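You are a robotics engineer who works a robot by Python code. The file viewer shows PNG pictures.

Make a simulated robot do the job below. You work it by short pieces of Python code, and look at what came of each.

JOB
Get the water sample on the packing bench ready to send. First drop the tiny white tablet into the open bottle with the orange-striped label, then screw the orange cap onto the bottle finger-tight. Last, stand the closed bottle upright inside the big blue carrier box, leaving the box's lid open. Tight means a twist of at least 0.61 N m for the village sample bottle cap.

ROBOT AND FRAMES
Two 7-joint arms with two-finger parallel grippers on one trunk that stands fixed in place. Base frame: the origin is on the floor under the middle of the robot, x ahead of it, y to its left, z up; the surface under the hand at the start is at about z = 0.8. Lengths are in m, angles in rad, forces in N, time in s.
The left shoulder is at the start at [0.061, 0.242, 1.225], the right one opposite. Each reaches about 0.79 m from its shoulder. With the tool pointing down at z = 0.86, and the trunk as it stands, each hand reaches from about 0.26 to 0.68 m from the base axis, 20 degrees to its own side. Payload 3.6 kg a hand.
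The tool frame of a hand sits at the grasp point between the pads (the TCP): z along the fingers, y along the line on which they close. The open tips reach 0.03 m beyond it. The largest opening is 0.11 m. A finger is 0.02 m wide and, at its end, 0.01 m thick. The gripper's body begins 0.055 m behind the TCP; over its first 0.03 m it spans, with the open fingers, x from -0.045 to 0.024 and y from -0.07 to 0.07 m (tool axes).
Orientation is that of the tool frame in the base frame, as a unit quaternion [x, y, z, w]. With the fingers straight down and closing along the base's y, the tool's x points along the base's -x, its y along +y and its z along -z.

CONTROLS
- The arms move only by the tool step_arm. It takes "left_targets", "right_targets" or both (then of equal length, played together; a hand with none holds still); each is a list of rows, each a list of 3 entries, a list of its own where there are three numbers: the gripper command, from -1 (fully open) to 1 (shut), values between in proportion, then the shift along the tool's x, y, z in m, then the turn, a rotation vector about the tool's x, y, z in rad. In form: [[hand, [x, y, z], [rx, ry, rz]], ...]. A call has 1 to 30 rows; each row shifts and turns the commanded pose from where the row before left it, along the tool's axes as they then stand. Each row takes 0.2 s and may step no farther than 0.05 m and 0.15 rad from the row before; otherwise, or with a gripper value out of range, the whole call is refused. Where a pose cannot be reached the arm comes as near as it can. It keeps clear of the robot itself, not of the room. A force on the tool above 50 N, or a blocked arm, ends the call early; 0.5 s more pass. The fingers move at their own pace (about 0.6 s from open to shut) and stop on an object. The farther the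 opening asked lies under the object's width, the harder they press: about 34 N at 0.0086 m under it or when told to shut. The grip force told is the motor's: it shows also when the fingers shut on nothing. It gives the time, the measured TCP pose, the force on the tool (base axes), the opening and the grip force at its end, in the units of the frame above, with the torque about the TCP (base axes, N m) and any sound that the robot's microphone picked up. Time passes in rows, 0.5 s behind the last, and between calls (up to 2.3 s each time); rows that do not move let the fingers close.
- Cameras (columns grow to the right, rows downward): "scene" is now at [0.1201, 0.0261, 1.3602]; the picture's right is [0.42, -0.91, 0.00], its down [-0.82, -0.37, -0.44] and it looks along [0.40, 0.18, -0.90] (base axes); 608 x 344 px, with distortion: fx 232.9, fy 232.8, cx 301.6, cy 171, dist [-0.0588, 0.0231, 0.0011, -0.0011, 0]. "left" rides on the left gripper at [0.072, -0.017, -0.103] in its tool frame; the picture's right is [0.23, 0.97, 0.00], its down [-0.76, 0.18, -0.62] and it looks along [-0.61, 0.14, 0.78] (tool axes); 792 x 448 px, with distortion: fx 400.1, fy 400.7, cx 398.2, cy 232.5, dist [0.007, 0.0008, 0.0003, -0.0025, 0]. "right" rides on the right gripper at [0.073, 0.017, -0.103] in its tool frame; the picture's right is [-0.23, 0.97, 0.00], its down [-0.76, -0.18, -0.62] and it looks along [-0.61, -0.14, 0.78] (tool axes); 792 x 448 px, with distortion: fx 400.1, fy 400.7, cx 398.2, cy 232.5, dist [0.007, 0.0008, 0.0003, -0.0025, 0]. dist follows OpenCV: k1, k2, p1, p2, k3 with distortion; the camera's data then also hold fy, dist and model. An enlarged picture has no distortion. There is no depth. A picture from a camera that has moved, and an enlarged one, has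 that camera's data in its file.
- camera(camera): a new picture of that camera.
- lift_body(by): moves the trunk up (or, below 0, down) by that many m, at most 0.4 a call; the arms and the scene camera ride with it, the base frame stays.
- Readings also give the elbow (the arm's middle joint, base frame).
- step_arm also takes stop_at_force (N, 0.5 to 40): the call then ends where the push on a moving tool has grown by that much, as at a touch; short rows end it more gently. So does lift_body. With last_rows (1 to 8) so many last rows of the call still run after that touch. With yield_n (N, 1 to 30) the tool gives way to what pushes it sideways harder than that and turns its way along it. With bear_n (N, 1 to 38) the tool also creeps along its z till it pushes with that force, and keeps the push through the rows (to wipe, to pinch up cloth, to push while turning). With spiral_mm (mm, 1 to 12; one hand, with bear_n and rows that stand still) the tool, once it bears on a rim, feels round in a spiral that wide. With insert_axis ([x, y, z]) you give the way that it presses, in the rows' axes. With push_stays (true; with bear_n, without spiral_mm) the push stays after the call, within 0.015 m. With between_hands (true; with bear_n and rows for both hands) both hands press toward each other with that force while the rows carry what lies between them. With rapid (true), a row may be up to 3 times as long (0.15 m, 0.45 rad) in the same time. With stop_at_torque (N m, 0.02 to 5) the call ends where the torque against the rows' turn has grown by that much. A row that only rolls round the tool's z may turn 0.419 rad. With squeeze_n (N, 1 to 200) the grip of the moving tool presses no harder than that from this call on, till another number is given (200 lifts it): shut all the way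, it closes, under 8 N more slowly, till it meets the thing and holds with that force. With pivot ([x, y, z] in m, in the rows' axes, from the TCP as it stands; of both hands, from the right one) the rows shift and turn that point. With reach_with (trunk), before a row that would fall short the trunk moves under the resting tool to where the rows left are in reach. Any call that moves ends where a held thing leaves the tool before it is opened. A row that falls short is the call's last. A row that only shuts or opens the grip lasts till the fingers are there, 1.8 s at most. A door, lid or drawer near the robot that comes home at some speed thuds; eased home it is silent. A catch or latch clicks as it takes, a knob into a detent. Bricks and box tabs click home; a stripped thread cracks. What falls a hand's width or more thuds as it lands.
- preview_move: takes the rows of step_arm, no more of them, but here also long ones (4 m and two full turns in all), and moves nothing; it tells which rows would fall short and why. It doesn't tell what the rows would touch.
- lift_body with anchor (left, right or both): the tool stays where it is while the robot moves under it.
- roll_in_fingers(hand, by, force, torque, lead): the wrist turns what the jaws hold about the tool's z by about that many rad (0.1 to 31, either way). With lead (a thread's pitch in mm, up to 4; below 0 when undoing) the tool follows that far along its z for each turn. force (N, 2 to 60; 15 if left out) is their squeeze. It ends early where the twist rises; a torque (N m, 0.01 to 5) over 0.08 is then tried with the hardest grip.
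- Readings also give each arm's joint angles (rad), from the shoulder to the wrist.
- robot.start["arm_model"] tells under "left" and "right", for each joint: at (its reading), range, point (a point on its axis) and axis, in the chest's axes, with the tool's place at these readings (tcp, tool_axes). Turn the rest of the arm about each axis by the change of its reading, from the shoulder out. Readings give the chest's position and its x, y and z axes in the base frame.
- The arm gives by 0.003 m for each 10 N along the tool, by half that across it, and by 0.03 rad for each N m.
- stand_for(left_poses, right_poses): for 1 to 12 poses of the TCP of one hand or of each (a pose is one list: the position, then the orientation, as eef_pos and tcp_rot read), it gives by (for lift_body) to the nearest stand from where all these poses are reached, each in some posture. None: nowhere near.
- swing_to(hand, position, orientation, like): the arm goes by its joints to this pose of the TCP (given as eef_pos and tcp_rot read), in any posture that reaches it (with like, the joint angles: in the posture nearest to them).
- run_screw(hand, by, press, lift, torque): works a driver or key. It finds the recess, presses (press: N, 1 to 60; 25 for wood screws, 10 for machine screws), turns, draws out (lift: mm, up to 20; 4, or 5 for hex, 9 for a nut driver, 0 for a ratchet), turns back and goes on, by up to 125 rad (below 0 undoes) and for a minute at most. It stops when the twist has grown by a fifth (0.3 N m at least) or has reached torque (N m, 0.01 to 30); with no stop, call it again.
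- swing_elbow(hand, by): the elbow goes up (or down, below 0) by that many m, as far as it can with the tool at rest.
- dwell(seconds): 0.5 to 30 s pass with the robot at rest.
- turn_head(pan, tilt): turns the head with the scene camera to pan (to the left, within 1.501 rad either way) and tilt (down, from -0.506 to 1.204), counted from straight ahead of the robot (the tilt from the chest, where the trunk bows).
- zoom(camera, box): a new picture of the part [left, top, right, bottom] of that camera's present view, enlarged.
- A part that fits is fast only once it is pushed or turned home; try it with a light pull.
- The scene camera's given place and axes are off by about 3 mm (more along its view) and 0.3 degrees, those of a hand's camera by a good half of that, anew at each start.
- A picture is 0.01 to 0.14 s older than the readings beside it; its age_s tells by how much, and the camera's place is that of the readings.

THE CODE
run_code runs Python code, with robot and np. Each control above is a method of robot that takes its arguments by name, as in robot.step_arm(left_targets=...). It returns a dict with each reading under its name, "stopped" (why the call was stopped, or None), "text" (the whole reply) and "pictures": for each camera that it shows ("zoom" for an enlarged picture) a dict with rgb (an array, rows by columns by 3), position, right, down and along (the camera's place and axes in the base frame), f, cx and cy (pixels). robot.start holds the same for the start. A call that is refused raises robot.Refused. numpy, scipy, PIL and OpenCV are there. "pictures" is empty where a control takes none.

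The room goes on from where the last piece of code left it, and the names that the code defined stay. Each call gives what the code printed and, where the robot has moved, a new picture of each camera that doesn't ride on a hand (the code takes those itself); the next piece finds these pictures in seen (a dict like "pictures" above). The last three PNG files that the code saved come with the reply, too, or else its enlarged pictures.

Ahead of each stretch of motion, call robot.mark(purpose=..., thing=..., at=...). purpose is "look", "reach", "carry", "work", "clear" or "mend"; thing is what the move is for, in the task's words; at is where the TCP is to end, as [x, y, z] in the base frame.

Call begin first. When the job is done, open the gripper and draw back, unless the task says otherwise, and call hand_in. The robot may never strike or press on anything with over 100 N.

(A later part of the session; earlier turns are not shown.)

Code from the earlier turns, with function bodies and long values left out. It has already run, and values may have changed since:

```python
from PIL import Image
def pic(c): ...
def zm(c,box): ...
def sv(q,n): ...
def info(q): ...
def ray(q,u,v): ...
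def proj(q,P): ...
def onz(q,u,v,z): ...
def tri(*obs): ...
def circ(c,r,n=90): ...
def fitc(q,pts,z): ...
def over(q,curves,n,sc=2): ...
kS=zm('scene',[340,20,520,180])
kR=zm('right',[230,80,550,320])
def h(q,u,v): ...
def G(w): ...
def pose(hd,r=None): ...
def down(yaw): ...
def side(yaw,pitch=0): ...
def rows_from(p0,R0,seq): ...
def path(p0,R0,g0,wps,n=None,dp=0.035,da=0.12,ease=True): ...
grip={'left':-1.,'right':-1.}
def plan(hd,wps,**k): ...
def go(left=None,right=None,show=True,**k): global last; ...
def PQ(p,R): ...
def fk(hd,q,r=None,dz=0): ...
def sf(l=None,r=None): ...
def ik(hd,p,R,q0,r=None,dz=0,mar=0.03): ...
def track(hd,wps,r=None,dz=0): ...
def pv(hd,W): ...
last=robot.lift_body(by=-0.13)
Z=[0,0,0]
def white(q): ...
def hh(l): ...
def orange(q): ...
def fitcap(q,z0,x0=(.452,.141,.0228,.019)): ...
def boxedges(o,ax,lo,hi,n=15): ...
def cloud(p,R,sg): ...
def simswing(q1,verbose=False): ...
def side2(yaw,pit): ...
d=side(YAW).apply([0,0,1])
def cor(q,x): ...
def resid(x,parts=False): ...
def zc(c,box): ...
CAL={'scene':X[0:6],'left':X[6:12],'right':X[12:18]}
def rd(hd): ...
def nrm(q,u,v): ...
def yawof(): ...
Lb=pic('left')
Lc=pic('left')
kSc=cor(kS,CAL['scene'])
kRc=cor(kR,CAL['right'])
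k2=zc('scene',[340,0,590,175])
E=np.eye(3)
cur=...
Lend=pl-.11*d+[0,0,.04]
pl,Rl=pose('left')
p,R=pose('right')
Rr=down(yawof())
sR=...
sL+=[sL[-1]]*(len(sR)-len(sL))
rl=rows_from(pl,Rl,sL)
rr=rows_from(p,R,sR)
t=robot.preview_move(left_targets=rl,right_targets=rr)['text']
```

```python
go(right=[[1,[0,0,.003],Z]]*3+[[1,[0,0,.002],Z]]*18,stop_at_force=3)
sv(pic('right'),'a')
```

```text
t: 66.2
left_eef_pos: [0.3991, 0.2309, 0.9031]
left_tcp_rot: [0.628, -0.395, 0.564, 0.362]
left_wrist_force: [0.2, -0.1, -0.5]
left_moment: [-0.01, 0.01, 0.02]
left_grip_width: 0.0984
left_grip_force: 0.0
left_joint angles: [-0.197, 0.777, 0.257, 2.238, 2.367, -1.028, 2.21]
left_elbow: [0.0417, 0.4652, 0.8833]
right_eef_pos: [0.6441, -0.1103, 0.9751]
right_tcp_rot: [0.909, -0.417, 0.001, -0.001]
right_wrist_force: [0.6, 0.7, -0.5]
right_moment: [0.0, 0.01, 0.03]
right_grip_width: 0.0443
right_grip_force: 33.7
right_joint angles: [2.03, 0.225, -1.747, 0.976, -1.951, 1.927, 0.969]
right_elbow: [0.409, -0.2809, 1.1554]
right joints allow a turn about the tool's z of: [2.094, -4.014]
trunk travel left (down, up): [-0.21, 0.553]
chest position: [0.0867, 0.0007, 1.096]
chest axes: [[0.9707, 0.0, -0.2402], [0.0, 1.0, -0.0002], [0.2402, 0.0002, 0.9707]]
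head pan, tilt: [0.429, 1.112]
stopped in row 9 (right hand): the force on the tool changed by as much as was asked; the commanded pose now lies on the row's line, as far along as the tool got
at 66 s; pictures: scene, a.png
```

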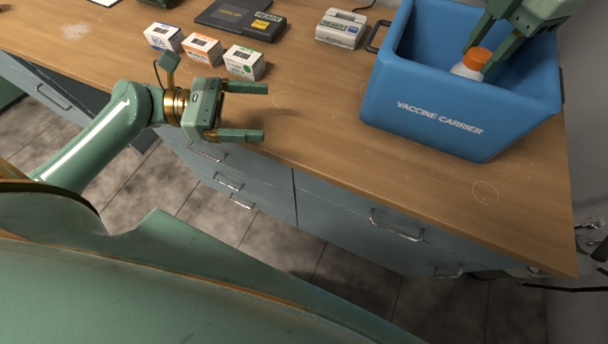

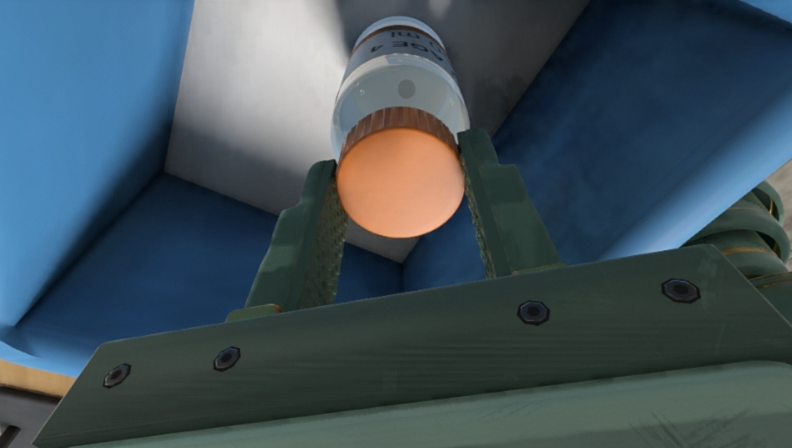

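```python
robot.mark(purpose='clear',thing='closed bottle',at=[.53,-.16,1.13])
p,R=pose('right');g=G(.075)
rows=[[g,Z,Z]]
go(right=rows,show=False);rd('right')
if last['right_grip_width']>.065:
    go(right=plan('right',[(p+[-.004,0,.075],R,g),([.53,-.16,1.13],R,-1)],dp=.03))
k=zm('scene',[340,0,590,175]);over(k,[],'a');k=zm('scene',[420,35,520,95]);over(cor(k,CAL['scene']),[circ([p[0],p[1],.959],.0223),circ([p[0],p[1],.917],.03)],'b');sv(pic('right'),'c')
```

```text
{'right_eef_pos': [0.6443, -0.1106, 0.9748], 'right_tcp_rot': [0.909, -0.417, 0.001, 0.0], 'right_wrist_force': [-0.1, -0.2, -0.3], 'right_mean force': [0.27, 0.08, -0.37], 'right_moment': [0.01, 0.0, 0.0], 'right_grip_width': 0.075, 'right_grip_force': 0.0, 'right_joint angles': [2.03, 0.223, -1.749, 0.974, -1.95, 1.927, 0.967]} None None
t: 69.5
left_eef_pos: [0.3991, 0.2308, 0.9032]
left_tcp_rot: [0.628, -0.395, 0.564, 0.362]
left_wrist_force: [0.6, -0.1, -0.7]
left_moment: [0.0, -0.01, 0.01]
left_grip_width: 0.0984
left_grip_force: 0.0
left_joint angles: [-0.197, 0.777, 0.257, 2.238, 2.367, -1.028, 2.208]
left_elbow: [0.0417, 0.4652, 0.8833]
right_eef_pos: [0.5299, -0.1608, 1.1299]
right_tcp_rot: [0.91, -0.416, 0.0, -0.002]
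right_wrist_force: [0.4, -0.3, -0.1]
right_moment: [0.0, 0.0, 0.01]
right_grip_width: 0.1099
right_grip_force: 0.1
right_joint angles: [2.402, 0.525, -1.717, 1.456, -1.871, 2.22, 1.014]
right_elbow: [0.3475, -0.3738, 1.2478]
right joints allow a turn about the tool's z of: [2.269, -4.014]
trunk travel left (down, up): [-0.21, 0.553]
chest position: [0.0866, 0.0006, 1.096]
chest axes: [[0.9707, 0.0, -0.2401], [0.0, 1.0, -0.0001], [0.2401, 0.0001, 0.9707]]
head pan, tilt: [0.429, 1.112]
at 69 s; pictures: scene, a.png, b.png, c.png
```

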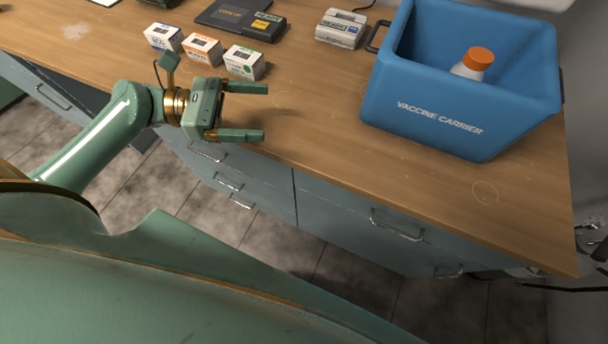

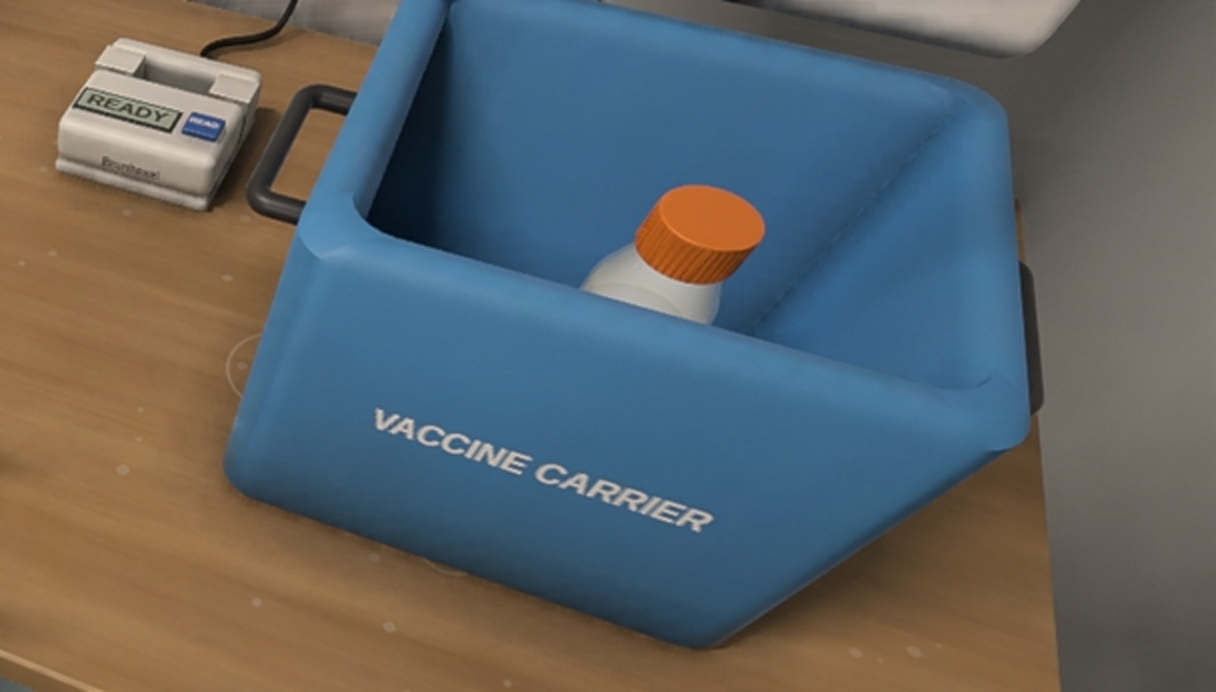

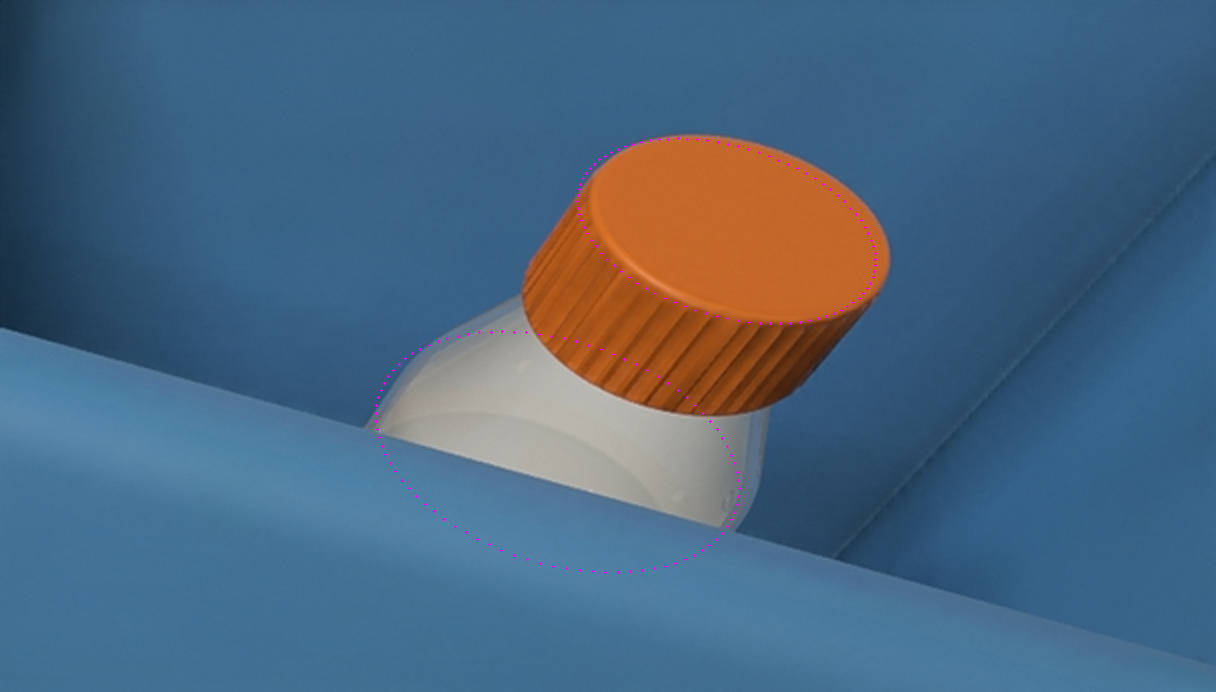

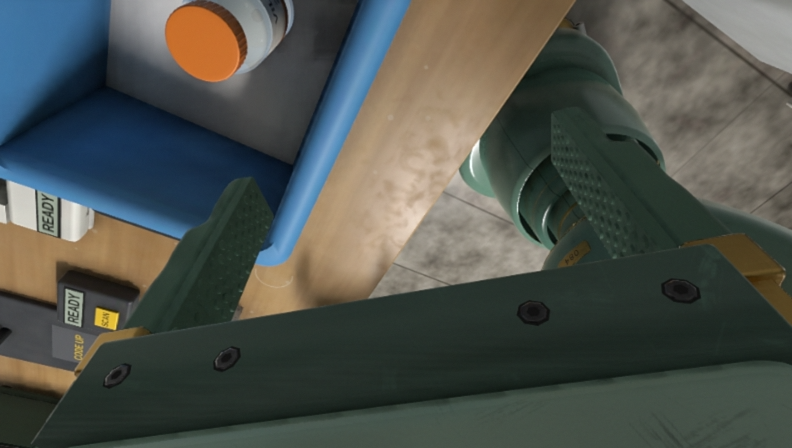

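Request:
hand_in()

```text
Handed in.
```

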